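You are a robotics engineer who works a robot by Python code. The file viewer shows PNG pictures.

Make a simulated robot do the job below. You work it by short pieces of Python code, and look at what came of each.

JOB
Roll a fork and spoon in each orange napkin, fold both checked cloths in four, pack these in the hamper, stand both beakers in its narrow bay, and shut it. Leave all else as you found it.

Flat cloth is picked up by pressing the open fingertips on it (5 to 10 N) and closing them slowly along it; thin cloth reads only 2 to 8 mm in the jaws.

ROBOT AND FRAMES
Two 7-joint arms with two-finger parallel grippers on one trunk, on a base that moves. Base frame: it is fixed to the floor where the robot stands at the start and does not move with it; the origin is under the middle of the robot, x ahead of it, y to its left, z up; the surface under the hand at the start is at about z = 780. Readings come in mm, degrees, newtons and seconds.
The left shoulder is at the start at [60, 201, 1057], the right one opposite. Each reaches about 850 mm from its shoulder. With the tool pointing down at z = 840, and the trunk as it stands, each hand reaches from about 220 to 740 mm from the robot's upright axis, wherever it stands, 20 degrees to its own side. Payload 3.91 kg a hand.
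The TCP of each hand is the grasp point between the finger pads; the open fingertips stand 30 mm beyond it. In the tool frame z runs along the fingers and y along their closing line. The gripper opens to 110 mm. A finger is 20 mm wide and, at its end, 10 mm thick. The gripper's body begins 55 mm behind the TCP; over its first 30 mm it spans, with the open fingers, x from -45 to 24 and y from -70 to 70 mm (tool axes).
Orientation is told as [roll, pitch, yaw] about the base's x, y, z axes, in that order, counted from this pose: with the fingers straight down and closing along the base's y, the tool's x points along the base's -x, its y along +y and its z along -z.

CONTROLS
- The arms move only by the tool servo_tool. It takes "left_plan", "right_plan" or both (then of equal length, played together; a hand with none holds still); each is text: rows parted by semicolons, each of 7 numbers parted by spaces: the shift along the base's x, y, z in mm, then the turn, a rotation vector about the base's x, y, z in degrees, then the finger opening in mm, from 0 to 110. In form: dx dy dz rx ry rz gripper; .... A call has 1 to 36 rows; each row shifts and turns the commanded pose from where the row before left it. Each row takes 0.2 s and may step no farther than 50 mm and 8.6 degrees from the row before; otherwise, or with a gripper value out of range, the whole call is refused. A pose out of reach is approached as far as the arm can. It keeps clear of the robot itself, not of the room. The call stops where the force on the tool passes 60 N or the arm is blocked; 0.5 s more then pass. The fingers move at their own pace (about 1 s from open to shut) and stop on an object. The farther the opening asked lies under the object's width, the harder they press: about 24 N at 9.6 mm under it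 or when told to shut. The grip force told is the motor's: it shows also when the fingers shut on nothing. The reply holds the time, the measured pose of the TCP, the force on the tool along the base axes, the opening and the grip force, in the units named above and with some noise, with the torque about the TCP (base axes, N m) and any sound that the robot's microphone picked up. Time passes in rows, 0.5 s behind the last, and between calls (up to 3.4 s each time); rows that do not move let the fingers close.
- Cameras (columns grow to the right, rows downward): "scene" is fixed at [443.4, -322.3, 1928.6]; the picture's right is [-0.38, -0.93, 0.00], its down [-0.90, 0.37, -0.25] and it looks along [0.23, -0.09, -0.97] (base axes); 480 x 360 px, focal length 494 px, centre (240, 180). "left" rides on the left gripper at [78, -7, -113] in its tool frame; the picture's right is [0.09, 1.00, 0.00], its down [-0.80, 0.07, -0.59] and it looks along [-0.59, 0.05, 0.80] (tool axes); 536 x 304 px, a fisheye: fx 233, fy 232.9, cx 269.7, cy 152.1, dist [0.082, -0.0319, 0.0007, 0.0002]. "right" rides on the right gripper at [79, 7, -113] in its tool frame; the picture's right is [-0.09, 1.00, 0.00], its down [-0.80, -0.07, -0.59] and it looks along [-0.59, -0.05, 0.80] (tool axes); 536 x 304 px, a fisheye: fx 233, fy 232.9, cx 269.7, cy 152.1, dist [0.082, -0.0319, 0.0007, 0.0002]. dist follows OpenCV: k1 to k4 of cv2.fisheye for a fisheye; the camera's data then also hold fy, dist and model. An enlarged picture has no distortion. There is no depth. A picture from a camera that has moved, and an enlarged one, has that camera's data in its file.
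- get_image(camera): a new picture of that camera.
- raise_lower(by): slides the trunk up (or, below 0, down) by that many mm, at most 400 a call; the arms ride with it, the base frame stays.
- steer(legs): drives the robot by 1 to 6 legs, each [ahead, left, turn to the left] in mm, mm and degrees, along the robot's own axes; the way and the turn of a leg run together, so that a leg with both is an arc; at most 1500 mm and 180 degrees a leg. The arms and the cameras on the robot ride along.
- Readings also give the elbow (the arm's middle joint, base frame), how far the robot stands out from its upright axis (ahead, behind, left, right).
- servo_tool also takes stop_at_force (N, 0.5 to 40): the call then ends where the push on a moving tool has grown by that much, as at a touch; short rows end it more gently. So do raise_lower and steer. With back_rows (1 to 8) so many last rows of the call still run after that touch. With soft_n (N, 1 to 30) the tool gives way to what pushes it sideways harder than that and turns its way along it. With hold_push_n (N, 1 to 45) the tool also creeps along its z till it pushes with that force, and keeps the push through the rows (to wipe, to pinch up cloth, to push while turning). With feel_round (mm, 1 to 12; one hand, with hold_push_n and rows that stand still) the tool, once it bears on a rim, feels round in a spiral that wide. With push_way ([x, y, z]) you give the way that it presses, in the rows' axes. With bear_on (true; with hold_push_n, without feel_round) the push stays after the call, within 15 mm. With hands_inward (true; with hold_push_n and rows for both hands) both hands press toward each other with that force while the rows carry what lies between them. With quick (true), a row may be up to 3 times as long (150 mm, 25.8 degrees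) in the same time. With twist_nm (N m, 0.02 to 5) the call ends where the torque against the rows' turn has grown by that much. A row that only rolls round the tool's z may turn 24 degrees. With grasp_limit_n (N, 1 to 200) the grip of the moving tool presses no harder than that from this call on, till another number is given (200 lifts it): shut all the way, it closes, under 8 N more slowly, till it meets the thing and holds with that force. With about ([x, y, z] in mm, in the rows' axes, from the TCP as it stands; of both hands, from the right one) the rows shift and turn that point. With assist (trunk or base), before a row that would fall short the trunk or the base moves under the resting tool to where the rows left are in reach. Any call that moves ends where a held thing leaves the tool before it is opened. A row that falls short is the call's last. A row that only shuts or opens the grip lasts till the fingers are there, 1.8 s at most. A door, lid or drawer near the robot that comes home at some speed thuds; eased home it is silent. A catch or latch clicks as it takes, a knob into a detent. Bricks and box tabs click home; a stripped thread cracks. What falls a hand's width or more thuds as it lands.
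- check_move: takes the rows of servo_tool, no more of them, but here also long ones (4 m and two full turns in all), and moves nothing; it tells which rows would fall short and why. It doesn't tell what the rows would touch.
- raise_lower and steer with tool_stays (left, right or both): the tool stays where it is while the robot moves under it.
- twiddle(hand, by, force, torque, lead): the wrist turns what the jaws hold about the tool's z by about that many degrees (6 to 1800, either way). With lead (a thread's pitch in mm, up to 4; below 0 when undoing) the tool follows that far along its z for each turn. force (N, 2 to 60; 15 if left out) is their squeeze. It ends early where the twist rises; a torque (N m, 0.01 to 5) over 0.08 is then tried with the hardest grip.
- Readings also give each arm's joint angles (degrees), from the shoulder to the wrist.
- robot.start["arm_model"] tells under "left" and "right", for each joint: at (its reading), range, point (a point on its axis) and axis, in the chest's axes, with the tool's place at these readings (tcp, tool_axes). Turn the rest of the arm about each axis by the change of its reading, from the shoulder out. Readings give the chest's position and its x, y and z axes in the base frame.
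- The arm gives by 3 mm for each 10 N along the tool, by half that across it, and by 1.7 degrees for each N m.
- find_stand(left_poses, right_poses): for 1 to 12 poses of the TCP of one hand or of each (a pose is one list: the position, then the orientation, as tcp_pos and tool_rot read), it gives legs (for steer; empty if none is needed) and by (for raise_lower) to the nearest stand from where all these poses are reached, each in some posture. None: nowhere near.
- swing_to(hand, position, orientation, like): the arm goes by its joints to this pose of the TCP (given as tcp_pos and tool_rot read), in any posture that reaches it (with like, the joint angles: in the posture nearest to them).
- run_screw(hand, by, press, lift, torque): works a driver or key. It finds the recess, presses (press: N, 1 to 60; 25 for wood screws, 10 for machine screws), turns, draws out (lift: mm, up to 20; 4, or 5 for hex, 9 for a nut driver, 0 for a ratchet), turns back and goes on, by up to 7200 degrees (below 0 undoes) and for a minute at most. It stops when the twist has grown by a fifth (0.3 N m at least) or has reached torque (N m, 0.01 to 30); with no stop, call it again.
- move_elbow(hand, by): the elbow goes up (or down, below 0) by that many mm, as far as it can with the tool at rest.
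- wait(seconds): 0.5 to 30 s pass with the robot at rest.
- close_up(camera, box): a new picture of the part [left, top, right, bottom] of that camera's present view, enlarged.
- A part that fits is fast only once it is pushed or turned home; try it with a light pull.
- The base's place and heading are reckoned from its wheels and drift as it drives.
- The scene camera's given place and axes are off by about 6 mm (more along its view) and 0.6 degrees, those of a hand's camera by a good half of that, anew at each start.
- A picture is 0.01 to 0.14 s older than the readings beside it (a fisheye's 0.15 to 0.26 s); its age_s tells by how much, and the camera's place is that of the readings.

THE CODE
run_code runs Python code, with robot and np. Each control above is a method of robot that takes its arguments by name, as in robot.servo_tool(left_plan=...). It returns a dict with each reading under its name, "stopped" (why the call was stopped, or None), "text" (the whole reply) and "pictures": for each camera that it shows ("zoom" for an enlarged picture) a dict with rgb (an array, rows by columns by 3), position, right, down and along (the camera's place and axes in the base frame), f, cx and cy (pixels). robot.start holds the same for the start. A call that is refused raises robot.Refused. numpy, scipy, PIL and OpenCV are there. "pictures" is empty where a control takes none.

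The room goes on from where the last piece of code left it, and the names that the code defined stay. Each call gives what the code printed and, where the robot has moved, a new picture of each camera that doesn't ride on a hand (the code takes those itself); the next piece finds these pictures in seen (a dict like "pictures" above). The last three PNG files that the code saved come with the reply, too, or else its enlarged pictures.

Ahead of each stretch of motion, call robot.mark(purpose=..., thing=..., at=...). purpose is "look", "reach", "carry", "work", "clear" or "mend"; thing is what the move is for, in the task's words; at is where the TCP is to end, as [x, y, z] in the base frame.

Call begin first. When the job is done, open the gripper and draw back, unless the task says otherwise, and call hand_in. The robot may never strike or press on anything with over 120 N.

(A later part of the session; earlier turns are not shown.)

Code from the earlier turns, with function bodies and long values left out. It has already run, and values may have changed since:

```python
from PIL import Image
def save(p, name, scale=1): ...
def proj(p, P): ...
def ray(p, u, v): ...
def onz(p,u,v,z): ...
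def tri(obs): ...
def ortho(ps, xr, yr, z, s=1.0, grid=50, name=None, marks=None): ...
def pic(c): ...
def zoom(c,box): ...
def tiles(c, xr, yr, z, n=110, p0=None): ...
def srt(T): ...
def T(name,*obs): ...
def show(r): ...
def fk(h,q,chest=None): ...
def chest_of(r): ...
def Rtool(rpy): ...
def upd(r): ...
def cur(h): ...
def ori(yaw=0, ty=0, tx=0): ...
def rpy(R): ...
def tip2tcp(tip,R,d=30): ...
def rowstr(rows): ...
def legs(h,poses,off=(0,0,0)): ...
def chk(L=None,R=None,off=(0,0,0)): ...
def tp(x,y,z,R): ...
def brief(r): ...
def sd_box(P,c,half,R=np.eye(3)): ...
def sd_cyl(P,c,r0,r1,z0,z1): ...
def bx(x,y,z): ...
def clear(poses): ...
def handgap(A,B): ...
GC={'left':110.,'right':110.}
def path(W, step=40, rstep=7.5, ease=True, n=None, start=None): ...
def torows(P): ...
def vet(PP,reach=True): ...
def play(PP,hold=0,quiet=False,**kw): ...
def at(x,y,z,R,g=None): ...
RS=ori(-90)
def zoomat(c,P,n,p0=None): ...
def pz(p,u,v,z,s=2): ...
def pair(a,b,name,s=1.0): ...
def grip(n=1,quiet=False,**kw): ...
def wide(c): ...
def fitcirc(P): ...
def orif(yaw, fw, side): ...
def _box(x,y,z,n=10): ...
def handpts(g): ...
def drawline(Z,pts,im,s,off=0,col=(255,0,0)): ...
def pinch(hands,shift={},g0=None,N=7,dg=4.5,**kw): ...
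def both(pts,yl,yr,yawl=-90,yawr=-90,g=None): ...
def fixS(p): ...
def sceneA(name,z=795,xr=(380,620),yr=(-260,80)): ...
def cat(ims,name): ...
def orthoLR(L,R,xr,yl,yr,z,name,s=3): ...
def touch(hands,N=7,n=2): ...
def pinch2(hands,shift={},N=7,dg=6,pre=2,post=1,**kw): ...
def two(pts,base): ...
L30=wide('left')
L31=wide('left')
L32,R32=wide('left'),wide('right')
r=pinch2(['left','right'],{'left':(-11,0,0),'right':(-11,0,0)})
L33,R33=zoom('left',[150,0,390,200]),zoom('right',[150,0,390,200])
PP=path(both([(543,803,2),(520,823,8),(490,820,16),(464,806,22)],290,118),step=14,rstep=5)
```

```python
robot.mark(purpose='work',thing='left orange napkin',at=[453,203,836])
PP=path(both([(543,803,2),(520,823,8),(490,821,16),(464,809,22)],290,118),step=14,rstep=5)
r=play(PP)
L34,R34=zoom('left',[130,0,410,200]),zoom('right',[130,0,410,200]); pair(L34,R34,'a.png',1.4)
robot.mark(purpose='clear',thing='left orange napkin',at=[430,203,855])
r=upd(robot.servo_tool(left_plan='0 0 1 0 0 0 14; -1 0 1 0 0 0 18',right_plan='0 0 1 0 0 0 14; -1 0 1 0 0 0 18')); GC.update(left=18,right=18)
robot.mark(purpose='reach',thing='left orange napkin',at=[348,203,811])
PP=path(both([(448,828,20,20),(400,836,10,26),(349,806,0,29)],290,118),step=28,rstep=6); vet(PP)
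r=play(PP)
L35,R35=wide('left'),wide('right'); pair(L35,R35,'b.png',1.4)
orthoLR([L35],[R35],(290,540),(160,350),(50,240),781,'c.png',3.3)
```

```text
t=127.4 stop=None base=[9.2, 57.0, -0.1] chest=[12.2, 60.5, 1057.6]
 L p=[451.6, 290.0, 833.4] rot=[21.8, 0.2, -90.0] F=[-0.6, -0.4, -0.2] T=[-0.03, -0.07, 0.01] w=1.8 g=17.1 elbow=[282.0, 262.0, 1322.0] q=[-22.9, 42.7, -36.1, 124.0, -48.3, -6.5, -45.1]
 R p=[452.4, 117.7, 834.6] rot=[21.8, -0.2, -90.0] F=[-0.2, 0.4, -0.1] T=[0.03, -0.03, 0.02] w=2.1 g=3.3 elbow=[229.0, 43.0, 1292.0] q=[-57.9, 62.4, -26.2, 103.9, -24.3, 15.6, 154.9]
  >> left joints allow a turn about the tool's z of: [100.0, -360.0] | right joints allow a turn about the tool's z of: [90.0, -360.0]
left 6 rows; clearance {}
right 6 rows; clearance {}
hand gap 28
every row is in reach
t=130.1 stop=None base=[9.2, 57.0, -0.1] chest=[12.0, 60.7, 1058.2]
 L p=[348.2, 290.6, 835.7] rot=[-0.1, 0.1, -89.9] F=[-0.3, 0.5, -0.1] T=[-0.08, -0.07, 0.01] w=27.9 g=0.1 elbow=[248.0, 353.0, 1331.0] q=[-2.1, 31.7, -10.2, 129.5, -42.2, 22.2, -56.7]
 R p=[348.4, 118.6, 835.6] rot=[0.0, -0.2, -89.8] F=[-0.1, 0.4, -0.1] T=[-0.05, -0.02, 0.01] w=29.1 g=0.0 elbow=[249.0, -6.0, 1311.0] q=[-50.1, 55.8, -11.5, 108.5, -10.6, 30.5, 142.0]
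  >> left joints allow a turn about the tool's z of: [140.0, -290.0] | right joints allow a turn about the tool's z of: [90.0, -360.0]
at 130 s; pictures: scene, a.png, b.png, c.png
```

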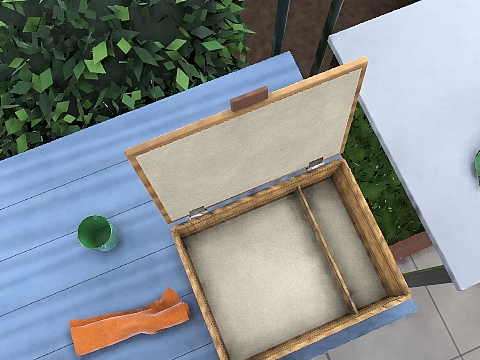

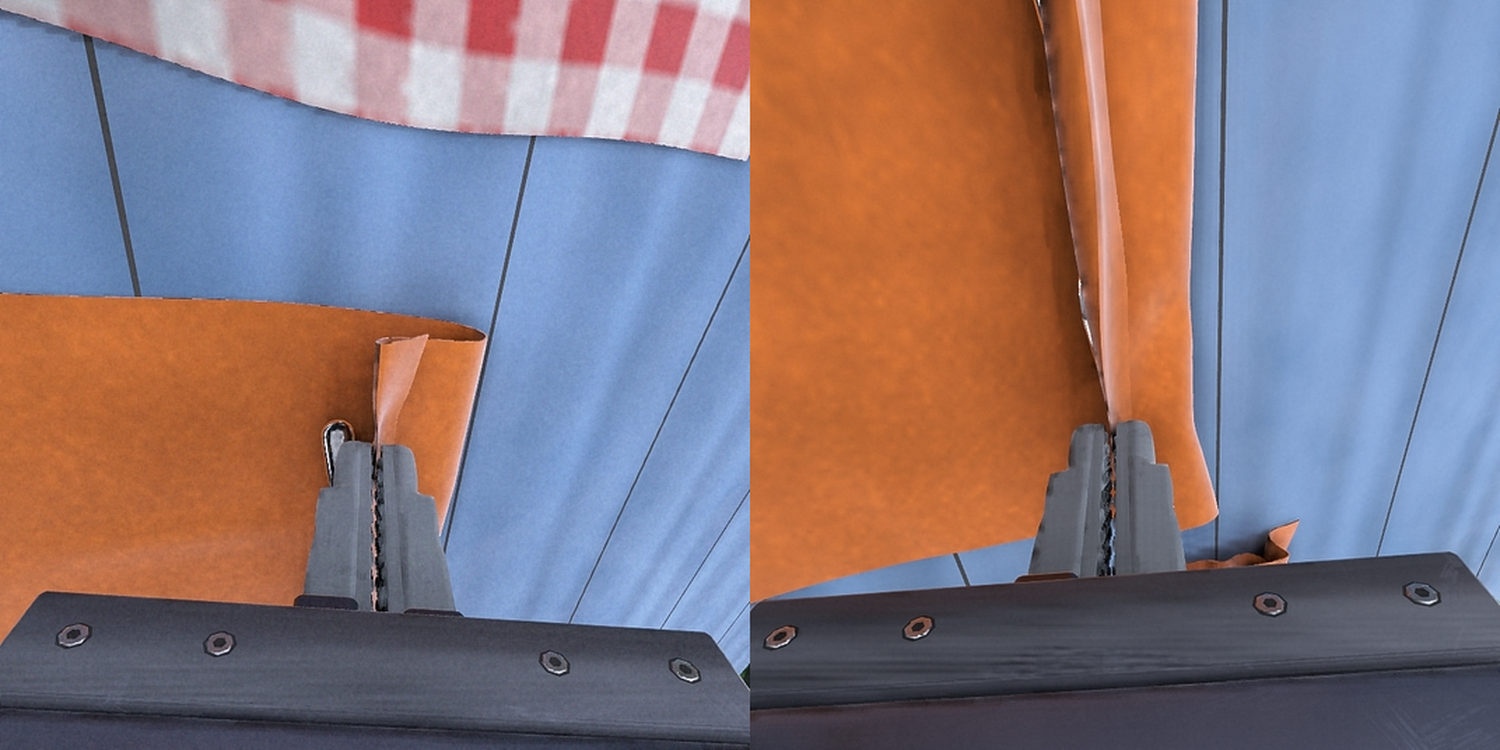

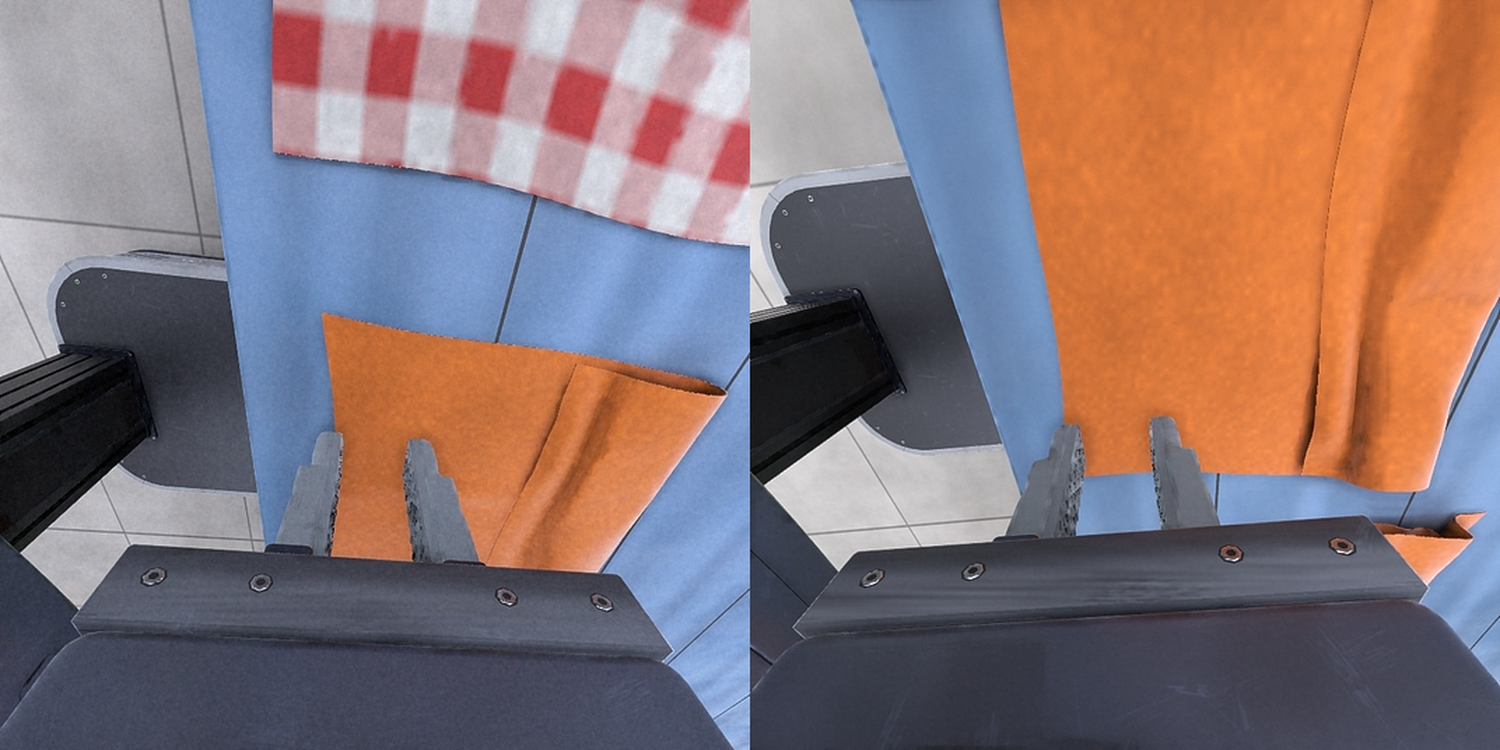

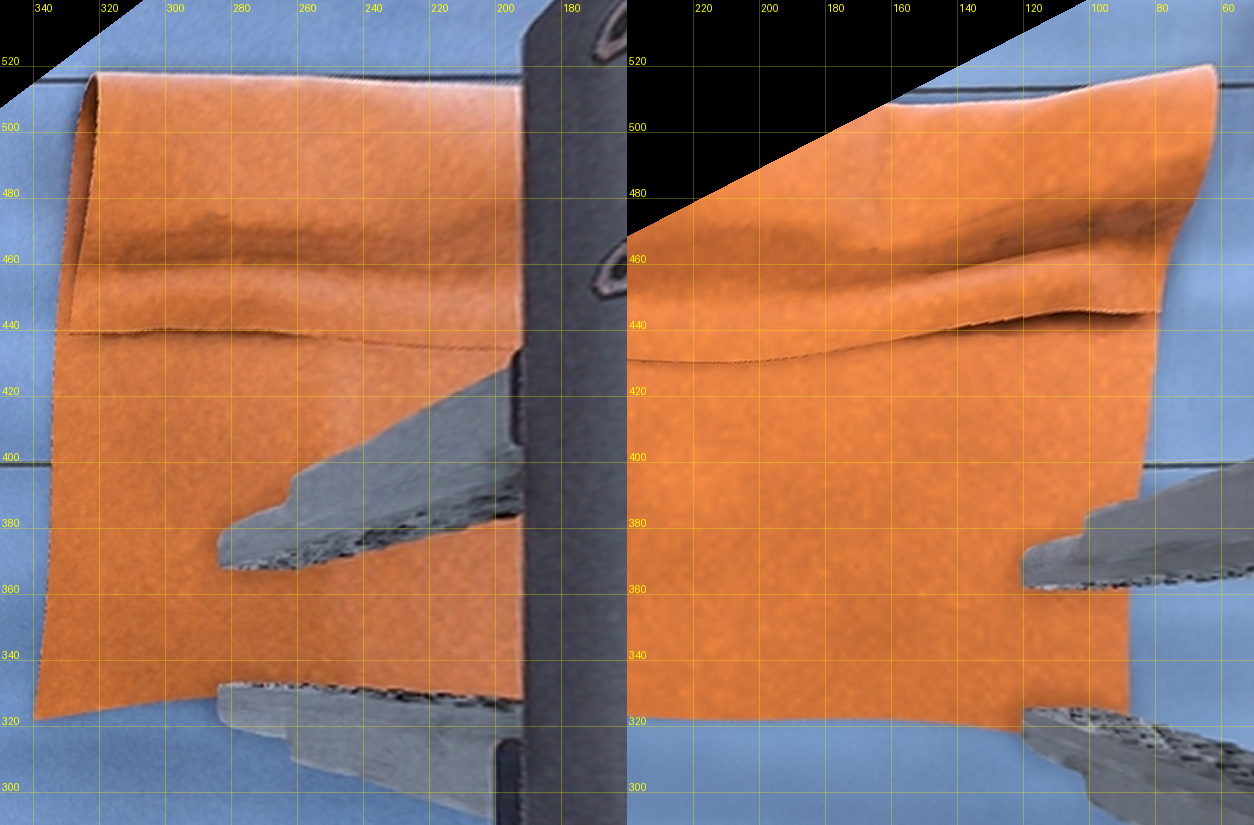

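```python
r=play(path({'left':[at(346.5,290,782.3,RS,29)],'right':[at(341,118,782.3,RS,29)]},step=14),quiet=True)
r=pinch2(['left','right'],{'left':(11,0,0),'right':(11,0,0)})
L36,R36=zoom('left',[150,0,390,200]),zoom('right',[150,0,390,200]); pair(L36,R36,'a.png',1.4)
PP=path(both([(362,802,0),(392,838,-3),(440,852,-9),(490,840,-16),(522,816,-22),(545,805,-22)],290,118),step=18,rstep=5); vet(PP)
```

```text
t=133.2 stop=None base=[9.2, 57.0, -0.1] chest=[11.2, 60.4, 1058.2]
 L p=[358.0, 289.2, 811.2] rot=[-0.1, -0.1, -90.0] F=[-1.8, 1.1, 7.0] T=[-0.01, 0.0, 0.01] w=1.8 g=24.2 elbow=[276.0, 346.0, 1313.0] q=[-2.0, 37.5, -11.7, 127.0, -44.0, 18.5, -55.0]
 R p=[352.7, 118.1, 811.2] rot=[-0.4, 0.0, -90.1] F=[-2.0, -0.2, 7.1] T=[0.0, 0.01, 0.0] w=1.8 g=22.9 elbow=[263.0, 5.0, 1294.0] q=[-48.5, 59.7, -11.6, 107.2, -10.1, 27.7, 141.1]
  >> left joints allow a turn about the tool's z of: [140.0, -290.0] | right joints allow a turn about the tool's z of: [90.0, -360.0]
left 15 rows; clearance {}
right 15 rows; clearance {}
hand gap 27
every row is in reach
at 133 s; pictures: scene, a.png
```

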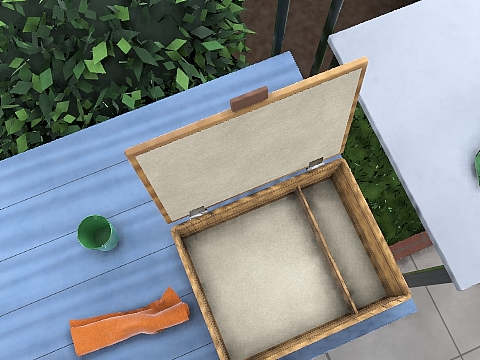

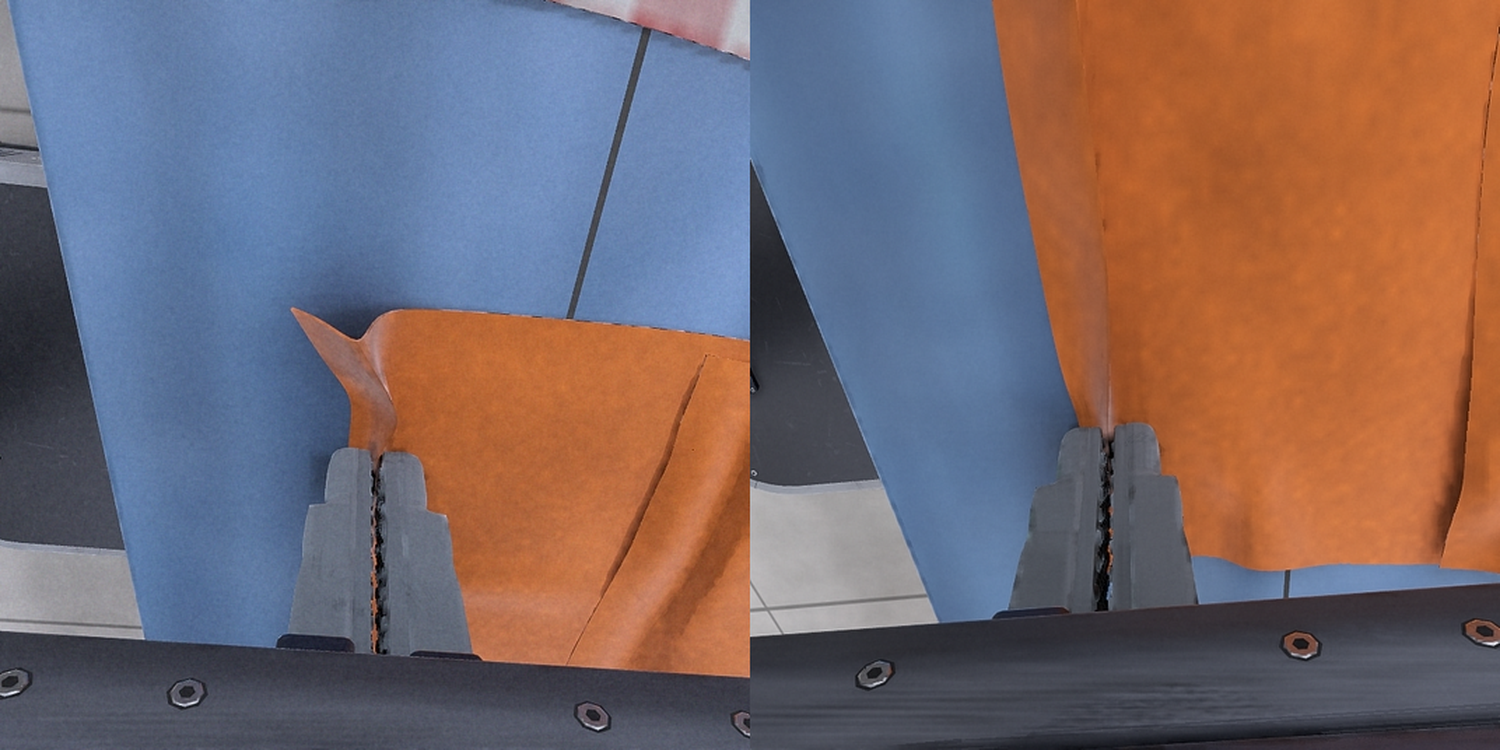

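```python
robot.mark(purpose='work',thing='left orange napkin',at=[570,203,830])
PP=path(both([(362,802,0),(392,838,-3),(440,852,-8),(490,840,-13),(522,818,-17),(555,806,-18)],290,118),step=18,rstep=5); vet(PP)
r=play(PP)
L37,R37=zoom('left',[130,0,410,200]),zoom('right',[130,0,410,200]); pair(L37,R37,'a.png',1.4)
orthoLR([L37],[R37],(420,600),(180,360),(50,230),790,'c.png',3.5)
```

```text
left 16 rows; clearance {}
right 16 rows; clearance {}
hand gap 27
every row is in reach
t=137.0 stop=None base=[9.2, 57.0, -0.1] chest=[13.3, 60.5, 1058.2]
 L p=[564.3, 290.1, 833.0] rot=[-17.6, 0.0, -90.1] F=[-0.3, -0.4, 0.2] T=[-0.04, -0.05, 0.02] w=1.8 g=23.9 elbow=[367.0, 341.0, 1200.0] q=[5.3, 61.6, 3.0, 63.1, -23.8, 74.2, -80.0]
 R p=[564.2, 117.3, 832.6] rot=[-17.5, 0.0, -90.0] F=[-0.3, 0.2, -0.1] T=[0.05, -0.03, 0.0] w=1.8 g=22.6 elbow=[373.0, -24.0, 1152.0] q=[-25.3, 81.9, -7.1, 39.9, -3.7, 82.3, 117.1]
  >> left joints allow a turn about the tool's z of: [100.0, -290.0] | right joints allow a turn about the tool's z of: [60.0, -300.0]
at 137 s; pictures: scene, a.png, c.png
```

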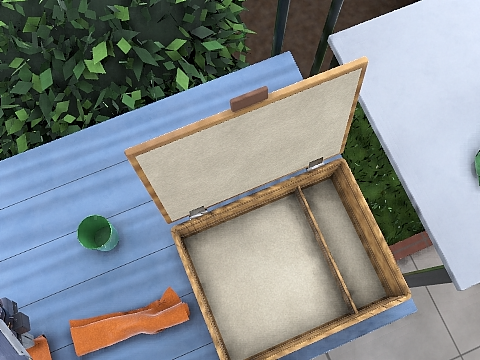

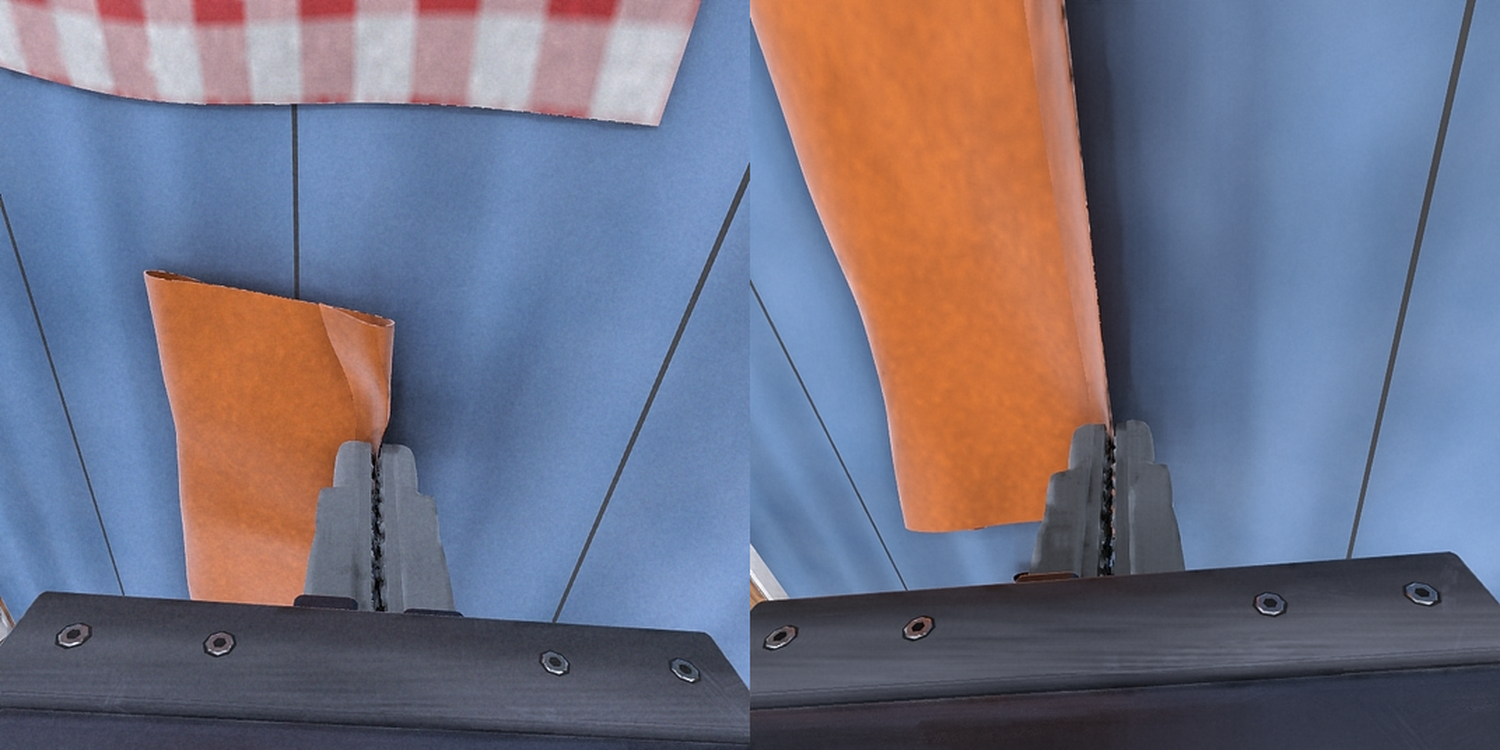

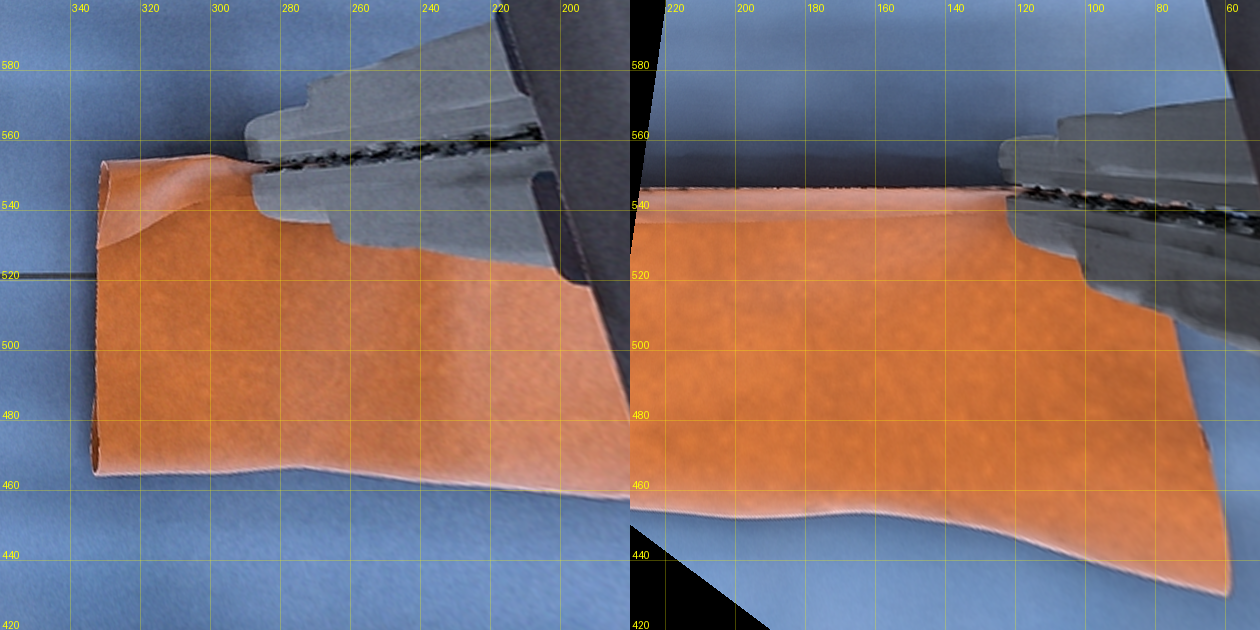

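```python
r=play(path(both([(571,800,-20)],290,118),step=9),quiet=True)
L38=zoom('left',[130,0,410,200])
robot.mark(purpose='clear',thing='left orange napkin',at=[590,203,855])
r=upd(robot.servo_tool(left_plan='0 0 1 0 0 0 14; 1 0 1 0 0 0 18',right_plan='0 0 1 0 0 0 14; 1 0 1 0 0 0 18')); GC.update(left=18,right=18)
robot.mark(purpose='reach',thing='left orange napkin',at=[497,203,818])
PP=path({'left':[at(584,290,826,ori(-90,-18),22),at(545,250,850,ori(-90,-8),55),at(498,203,838,RS,80)],
         'right':[at(584,116,826,ori(-90,-18),20),at(560,30,855,ori(-90,-8),25),at(520,-50,870,RS,29)]},step=35,rstep=6); vet(PP)
r=play(PP)
L39,R39=wide('left'),wide('right'); cat([Image.fromarray(p['rgb']) for p in (L38,L39,R39)],'a.png')
orthoLR([L39],[R39],(420,640),(60,350),(-200,60),787,'b.png',2.7)
```

```text
left 8 rows; clearance {}
right 8 rows; clearance {}
hand gap 28
every row is in reach
t=142.3 stop=None base=[9.2, 57.0, -0.1] chest=[12.7, 59.8, 1057.9]
 L p=[497.3, 203.1, 868.0] rot=[0.0, -0.2, -90.1] F=[-0.2, 0.6, -0.2] T=[-0.08, -0.04, 0.01] w=80.4 g=0.1 elbow=[305.0, 317.0, 1295.0] q=[-7.0, 44.4, 1.3, 97.6, -29.9, 44.8, -59.5]
 R p=[519.2, -50.4, 899.6] rot=[-0.1, 0.0, -89.9] F=[-0.1, 0.0, -0.3] T=[0.01, 0.0, 0.01] w=27.6 g=0.1 elbow=[296.0, -136.0, 1309.0] q=[-22.0, 46.2, -13.4, 90.3, -13.2, 49.4, 111.1]
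  >> left joints allow a turn about the tool's z of: [130.0, -300.0] | right joints allow a turn about the tool's z of: [110.0, -320.0]
at 142 s; pictures: scene, a.png, b.png
```

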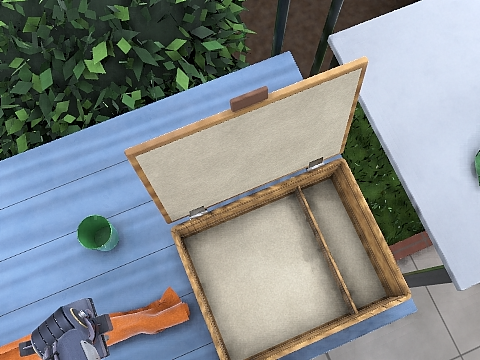

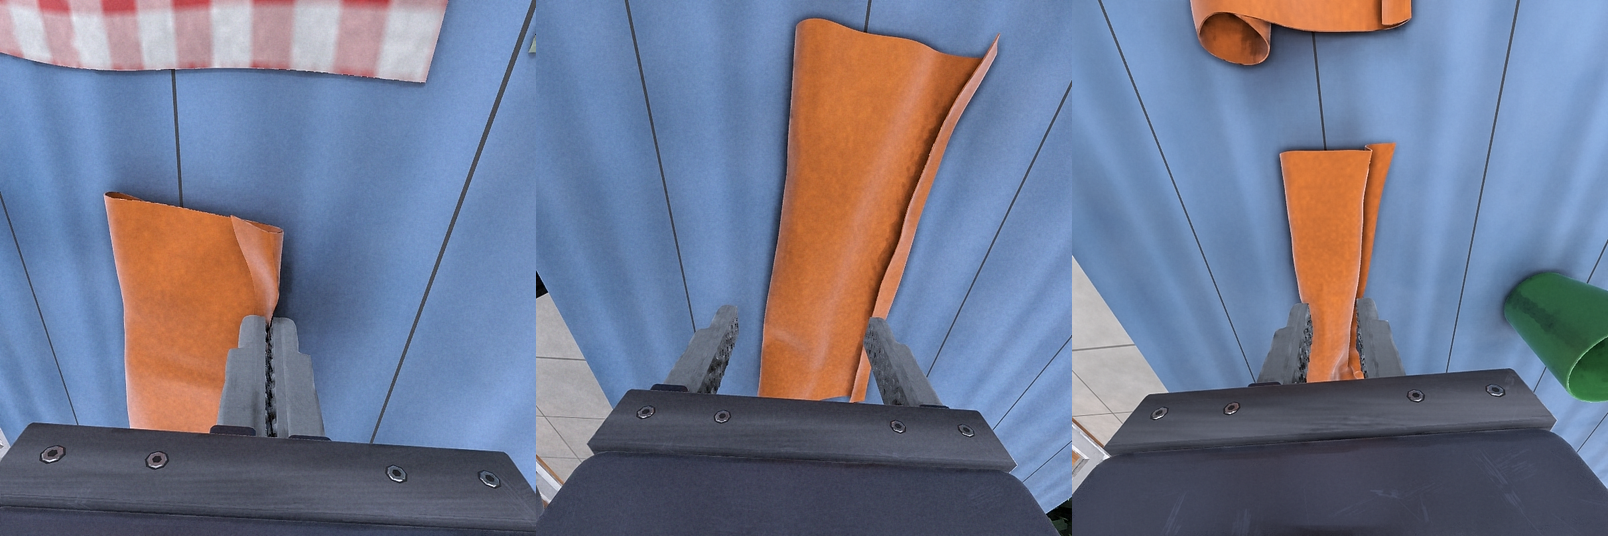

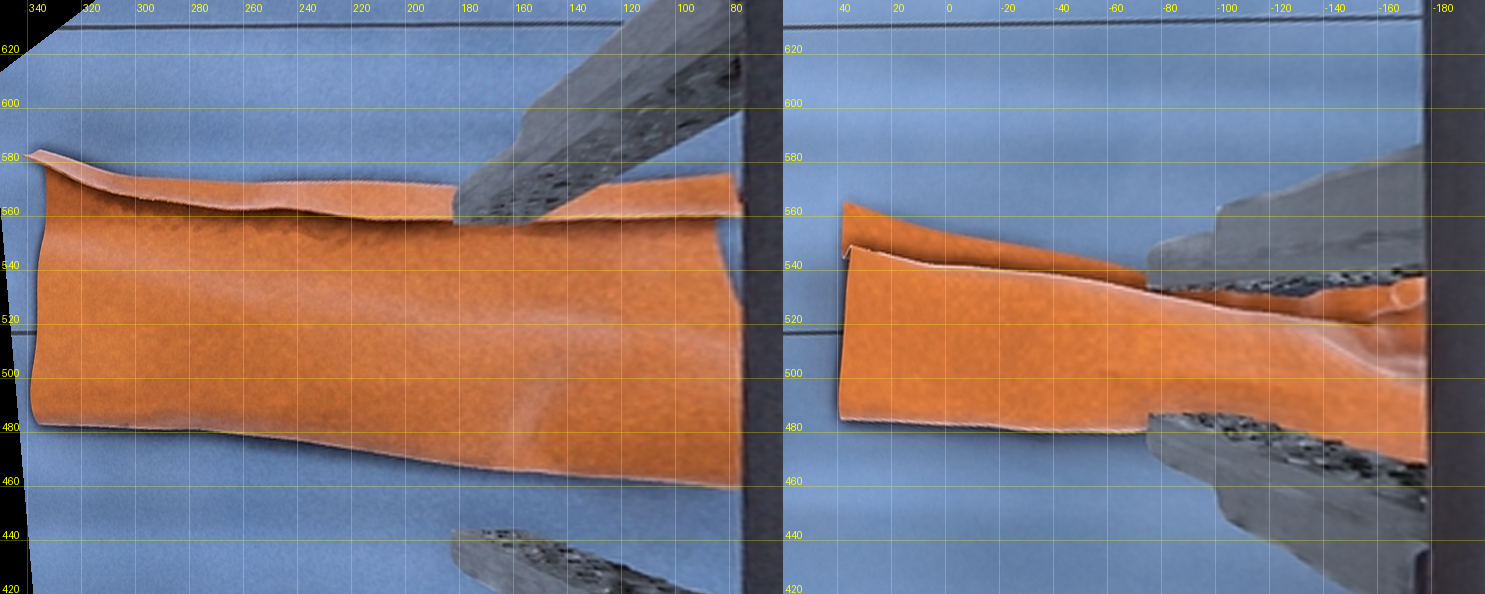

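```python
Z=zoom('right',[150,0,200,30]); 
Z=zoom('right',[0,0,200,260]); R39w=Z
Z1=zoom('right',[175,0,335,10]); print(Z1['f'],Z1['cx'],Z1['cy']); save(Z1,'a.png',2)
Z2=zoom('scene',[0,325,60,360]); save(Z2,'b.png',2)
ortho([R39w,Z1],(420,640),(20,260),787,4,grid=20,name='c.png')
```

```text
661.7 320.9 750.1
at 142 s; pictures: a.png, b.png, c.png
```

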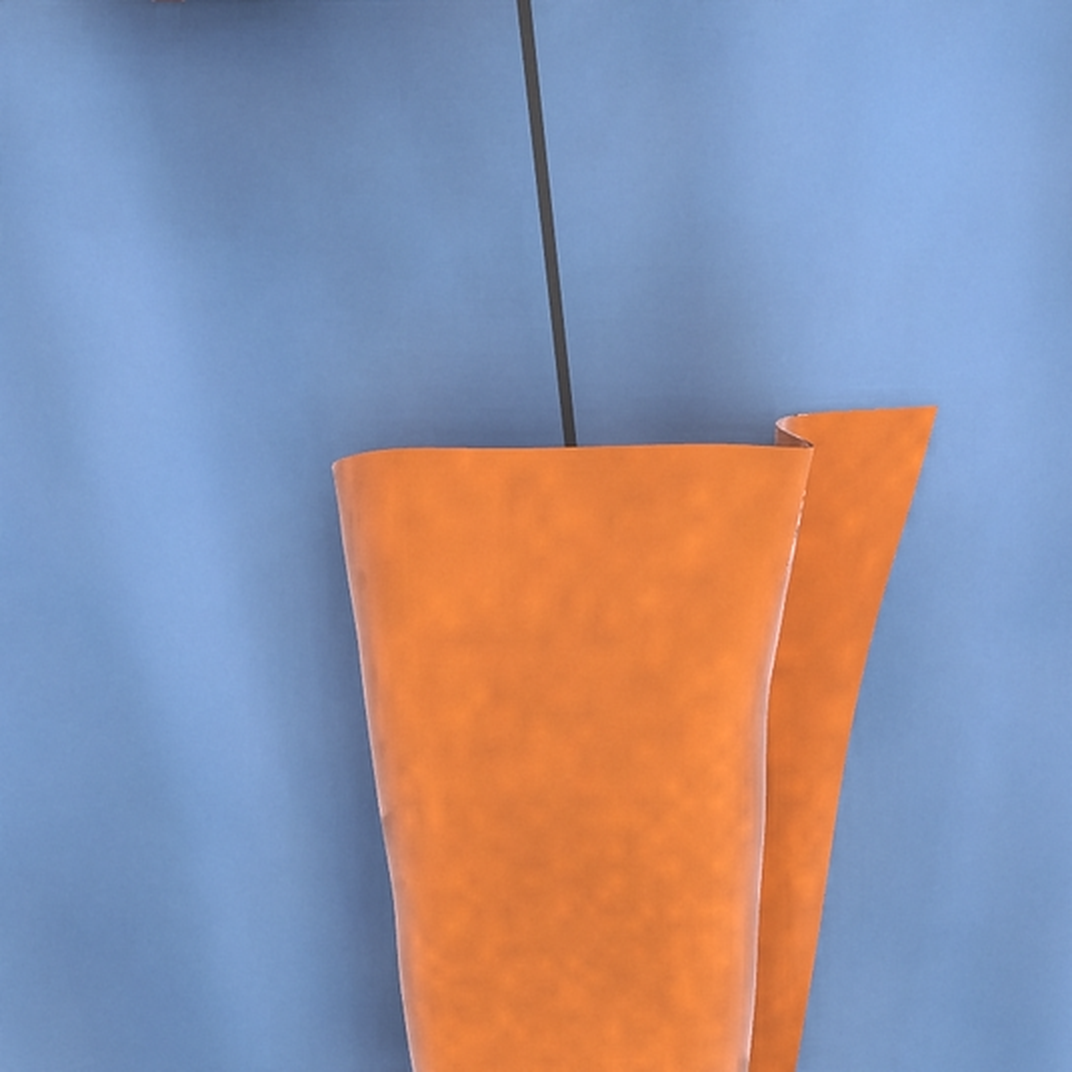

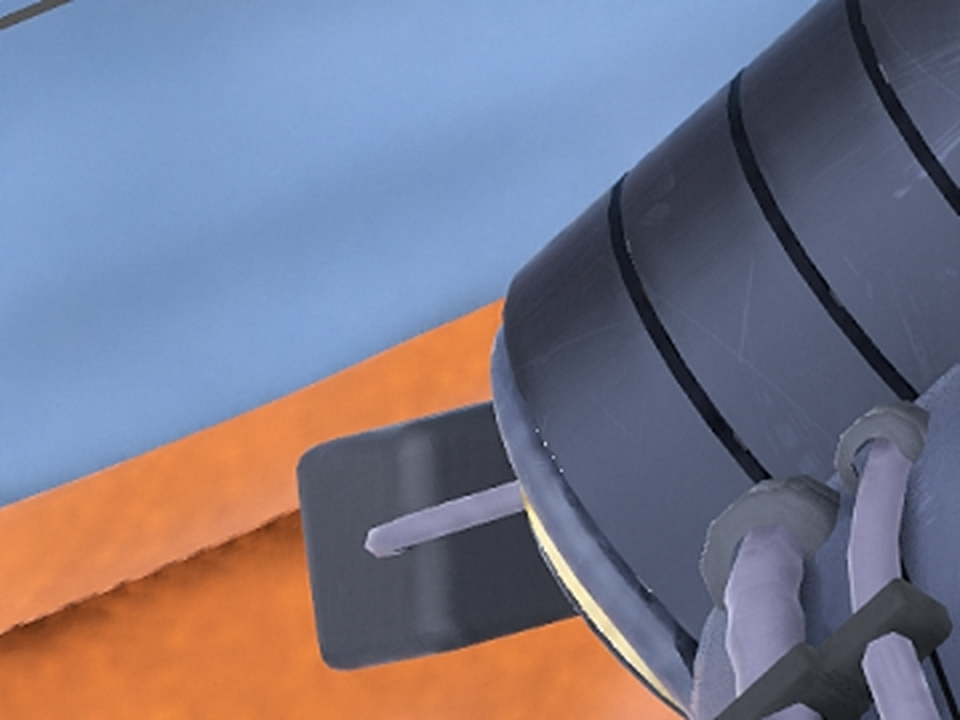

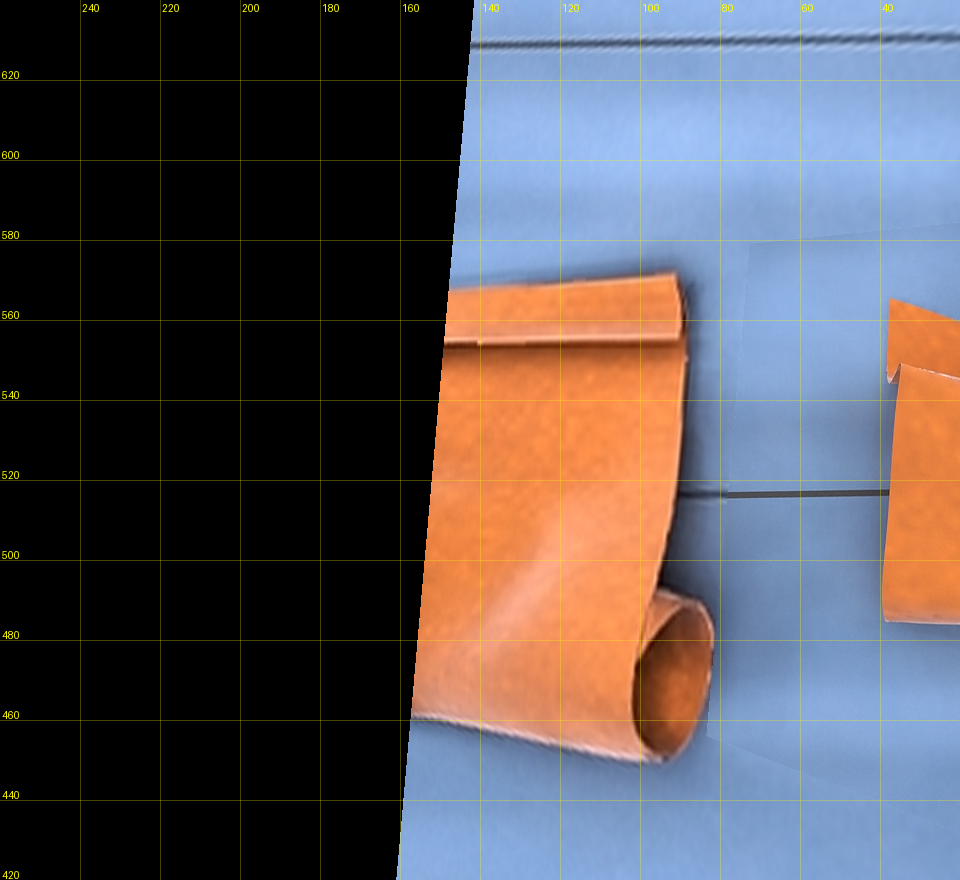

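```python
RB=ori(-98)
r=play(path({'left':[at(494,203,786.5,RB,74)]},step=22),quiet=True)
r=upd(robot.servo_tool(left_plan=rowstr([[0]*6+[g] for g in (45,0,0)]))); GC['left']=0; brief(r)
L40=zoom('left',[0,0,200,260])
robot.mark(purpose='work',thing='left orange napkin',at=[500,203,818])
PP=path({'left':[at(485,203,820,ori(-95,-8)),at(430,203,862,ori(-90,-25))]},step=20,rstep=6); vet(PP)
r=play(PP)
L41=zoom('left',[0,0,200,260]); R41=zoom('right',[0,0,200,260]); cat([Image.fromarray(p['rgb']) for p in (L40,L41,R41)],'a.png')
```

```text
t=146.5 stop=None base=[9.2, 57.0, -0.1] chest=[12.6, 59.8, 1057.9]
 L p=[493.5, 203.1, 817.2] rot=[0.4, 0.0, -97.8] F=[0.1, 0.4, 2.2] T=[0.0, -0.05, 0.03] w=11.1 g=23.5 elbow=[330.0, 312.0, 1269.0] q=[-5.3, 50.4, 0.5, 98.5, -34.6, 37.8, -63.3]
 R p=[519.3, -49.9, 899.9] rot=[-0.1, 0.0, -89.9] F=[0.0, -0.1, -0.2] T=[0.01, 0.01, 0.01] w=27.6 g=0.1 elbow=[296.0, -136.0, 1309.0] q=[-22.1, 46.3, -13.4, 90.2, -13.1, 49.4, 111.2]
  >> left joints allow a turn about the tool's z of: [130.0, -310.0]
left 6 rows; clearance {}
hand gap 95
every row is in reach
t=148.1 stop=None base=[9.2, 57.0, -0.1] chest=[12.8, 59.9, 1057.9]
 L p=[442.6, 203.3, 888.7] rot=[-25.1, 0.1, -90.1] F=[0.2, 0.2, -1.0] T=[-0.05, -0.04, 0.02] w=3.0 g=24.4 elbow=[321.0, 324.0, 1276.0] q=[-3.5, 47.9, 6.0, 89.8, -19.6, 72.4, -65.9]
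 R p=[519.4, -49.8, 900.0] rot=[-0.1, 0.0, -89.9] F=[0.0, 0.0, -0.1] T=[0.01, 0.01, 0.01] w=27.6 g=0.1 elbow=[296.0, -136.0, 1309.0] q=[-22.1, 46.2, -13.4, 90.2, -13.1, 49.4, 111.2]
  >> left joints allow a turn about the tool's z of: [130.0, -300.0]
at 148 s; pictures: scene, a.png
```

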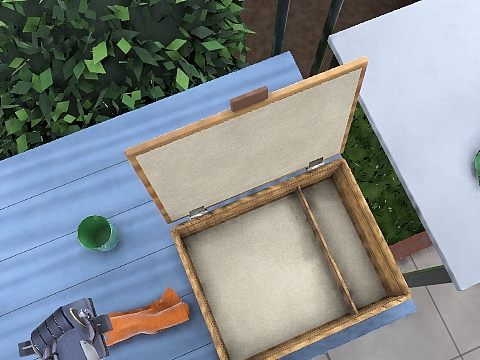

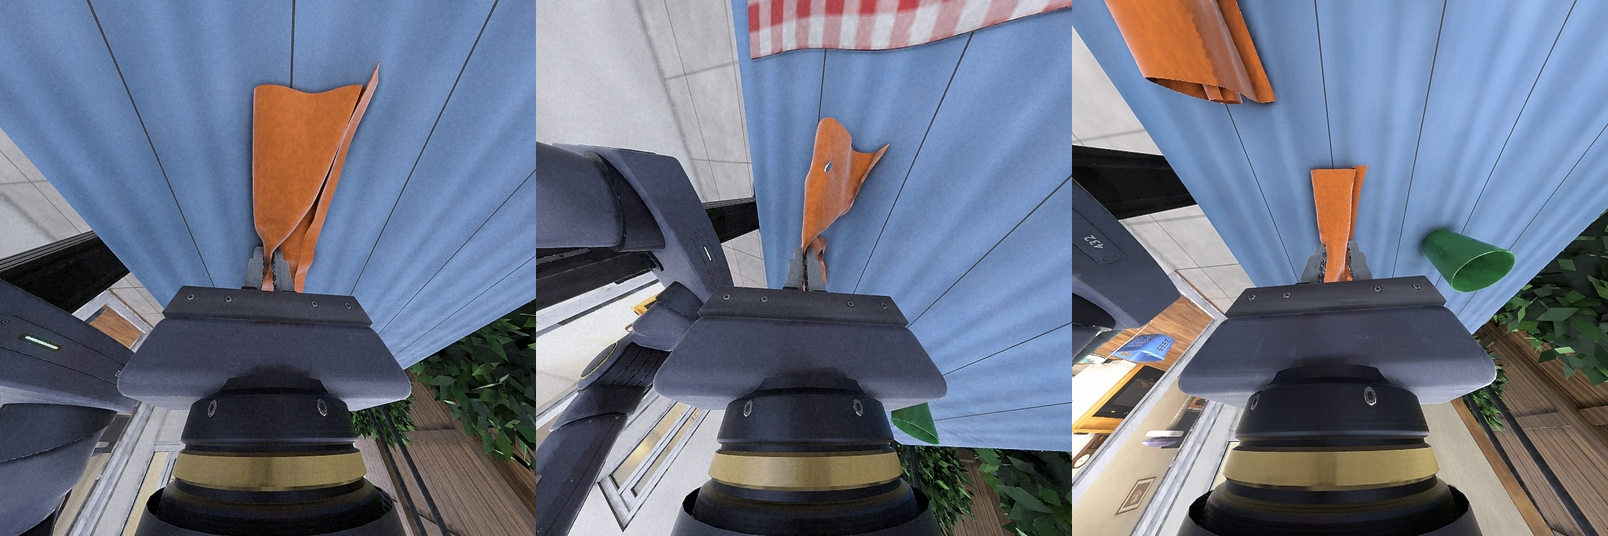

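```python
Z1=zoom('left',[200,0,400,170]); save(Z1,'a.png',2)
save(R41,'b.png',2)
r=robot.get_image(camera='left'); print(r.get('left_ft_force'))
```

```text
None
at 149 s; pictures: a.png, b.png
```

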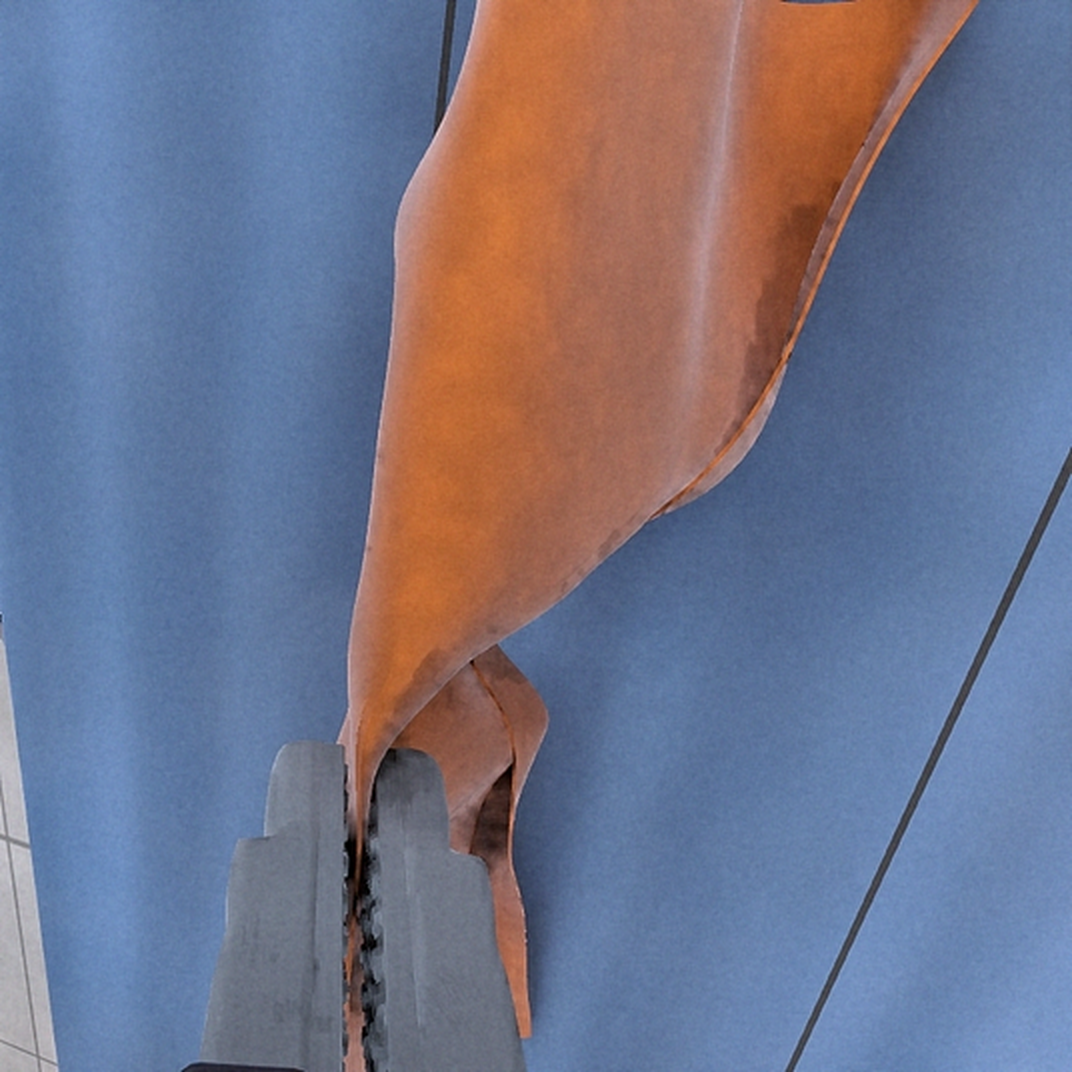

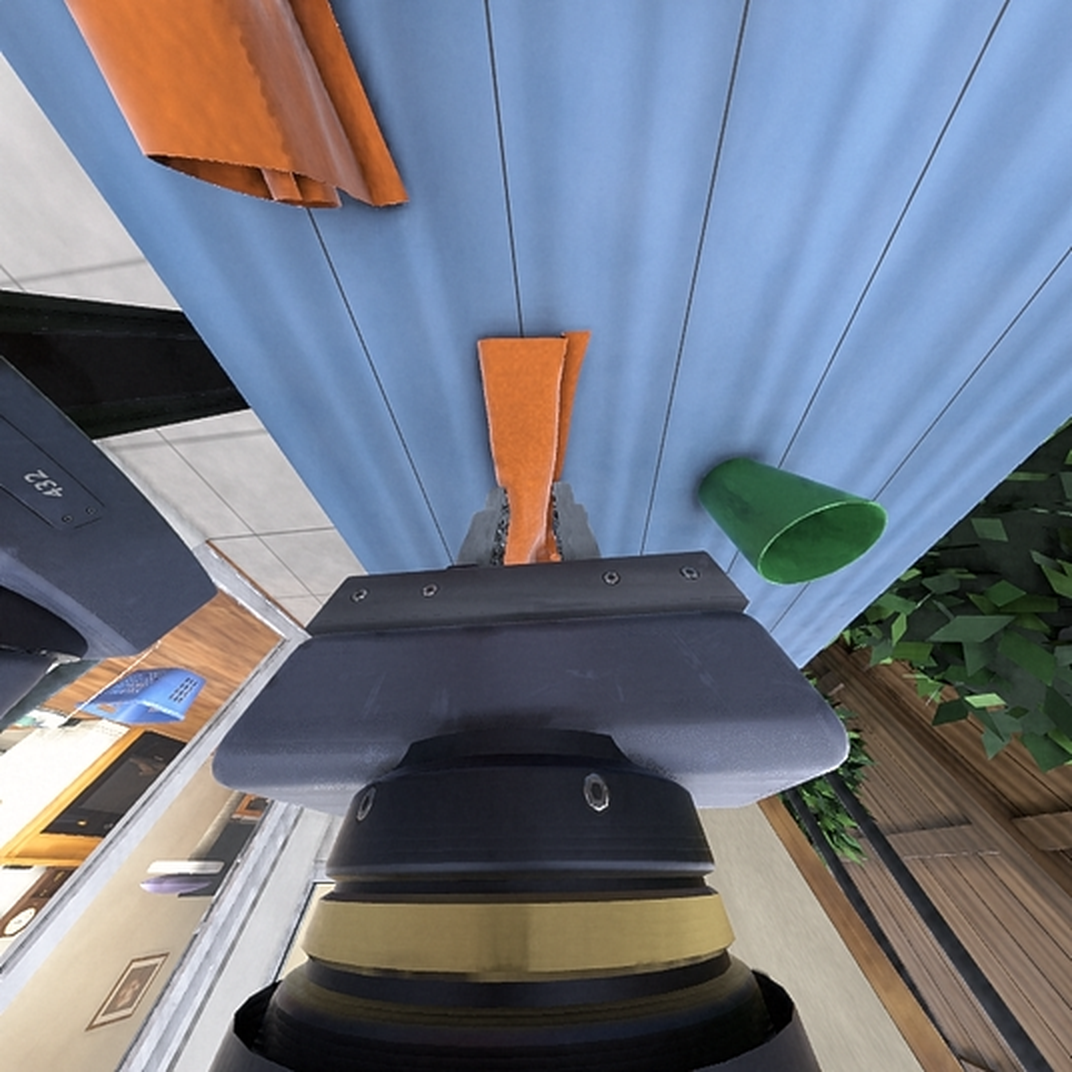

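```python
L42=zoom('left',[0,0,200,260]); R42=zoom('right',[0,0,200,260]); save(L42,'a.png',2)
def ony(p,u,v,y,s=2):
    d=ray(p,u/s,v/s); return p['position']+d*(y-p['position'][1])/d[1]
for nm,(u,v) in dict(nearTop=(148,156),bottom=(300,206),innerfar=(340,205),tailbend=(372,204),tailend=(407,202),top=(270,168)).items():
    print(nm,[ony(R42,u,v,y) for y in (80,90,100)],pz(R42,u,v,781))
Zr=zoom('right',[60,0,230,40]); print(Zr['f'],Zr['cx'],Zr['cy']); save(Zr,'b.png',2)
```

```text
nearTop [array([426.7,  80. , 899.5]), array([407.1,  90. , 877.2]), array([387.5, 100. , 854.8])] [322.7 133.  781. ]
bottom [array([442.8,  80. , 866.1]), array([426.3,  90. , 837.2]), array([409.9, 100. , 808.2])] [394.4 109.4 781. ]
innerfar [array([456.2,  80. , 862.9]), array([442.4,  90. , 833.4]), array([428.6, 100. , 803.8])] [417.9 107.7 781. ]
tailbend [array([467.5,  80. , 860.4]), array([455.8,  90. , 830.4]), array([444.2, 100. , 800.3])] [436.8 106.4 781. ]
tailend [array([480.4,  80. , 858.3]), array([471.3,  90. , 827.7]), array([462.3, 100. , 797.2])] [457.4 105.3 781. ]
top [array([450.9,  80. , 888. ]), array([436.1,  90. , 863.4]), array([421.2, 100. , 838.8])] [386.3 123.4 781. ]
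429.5 614.2 601.7
at 149 s; pictures: a.png, b.png
```

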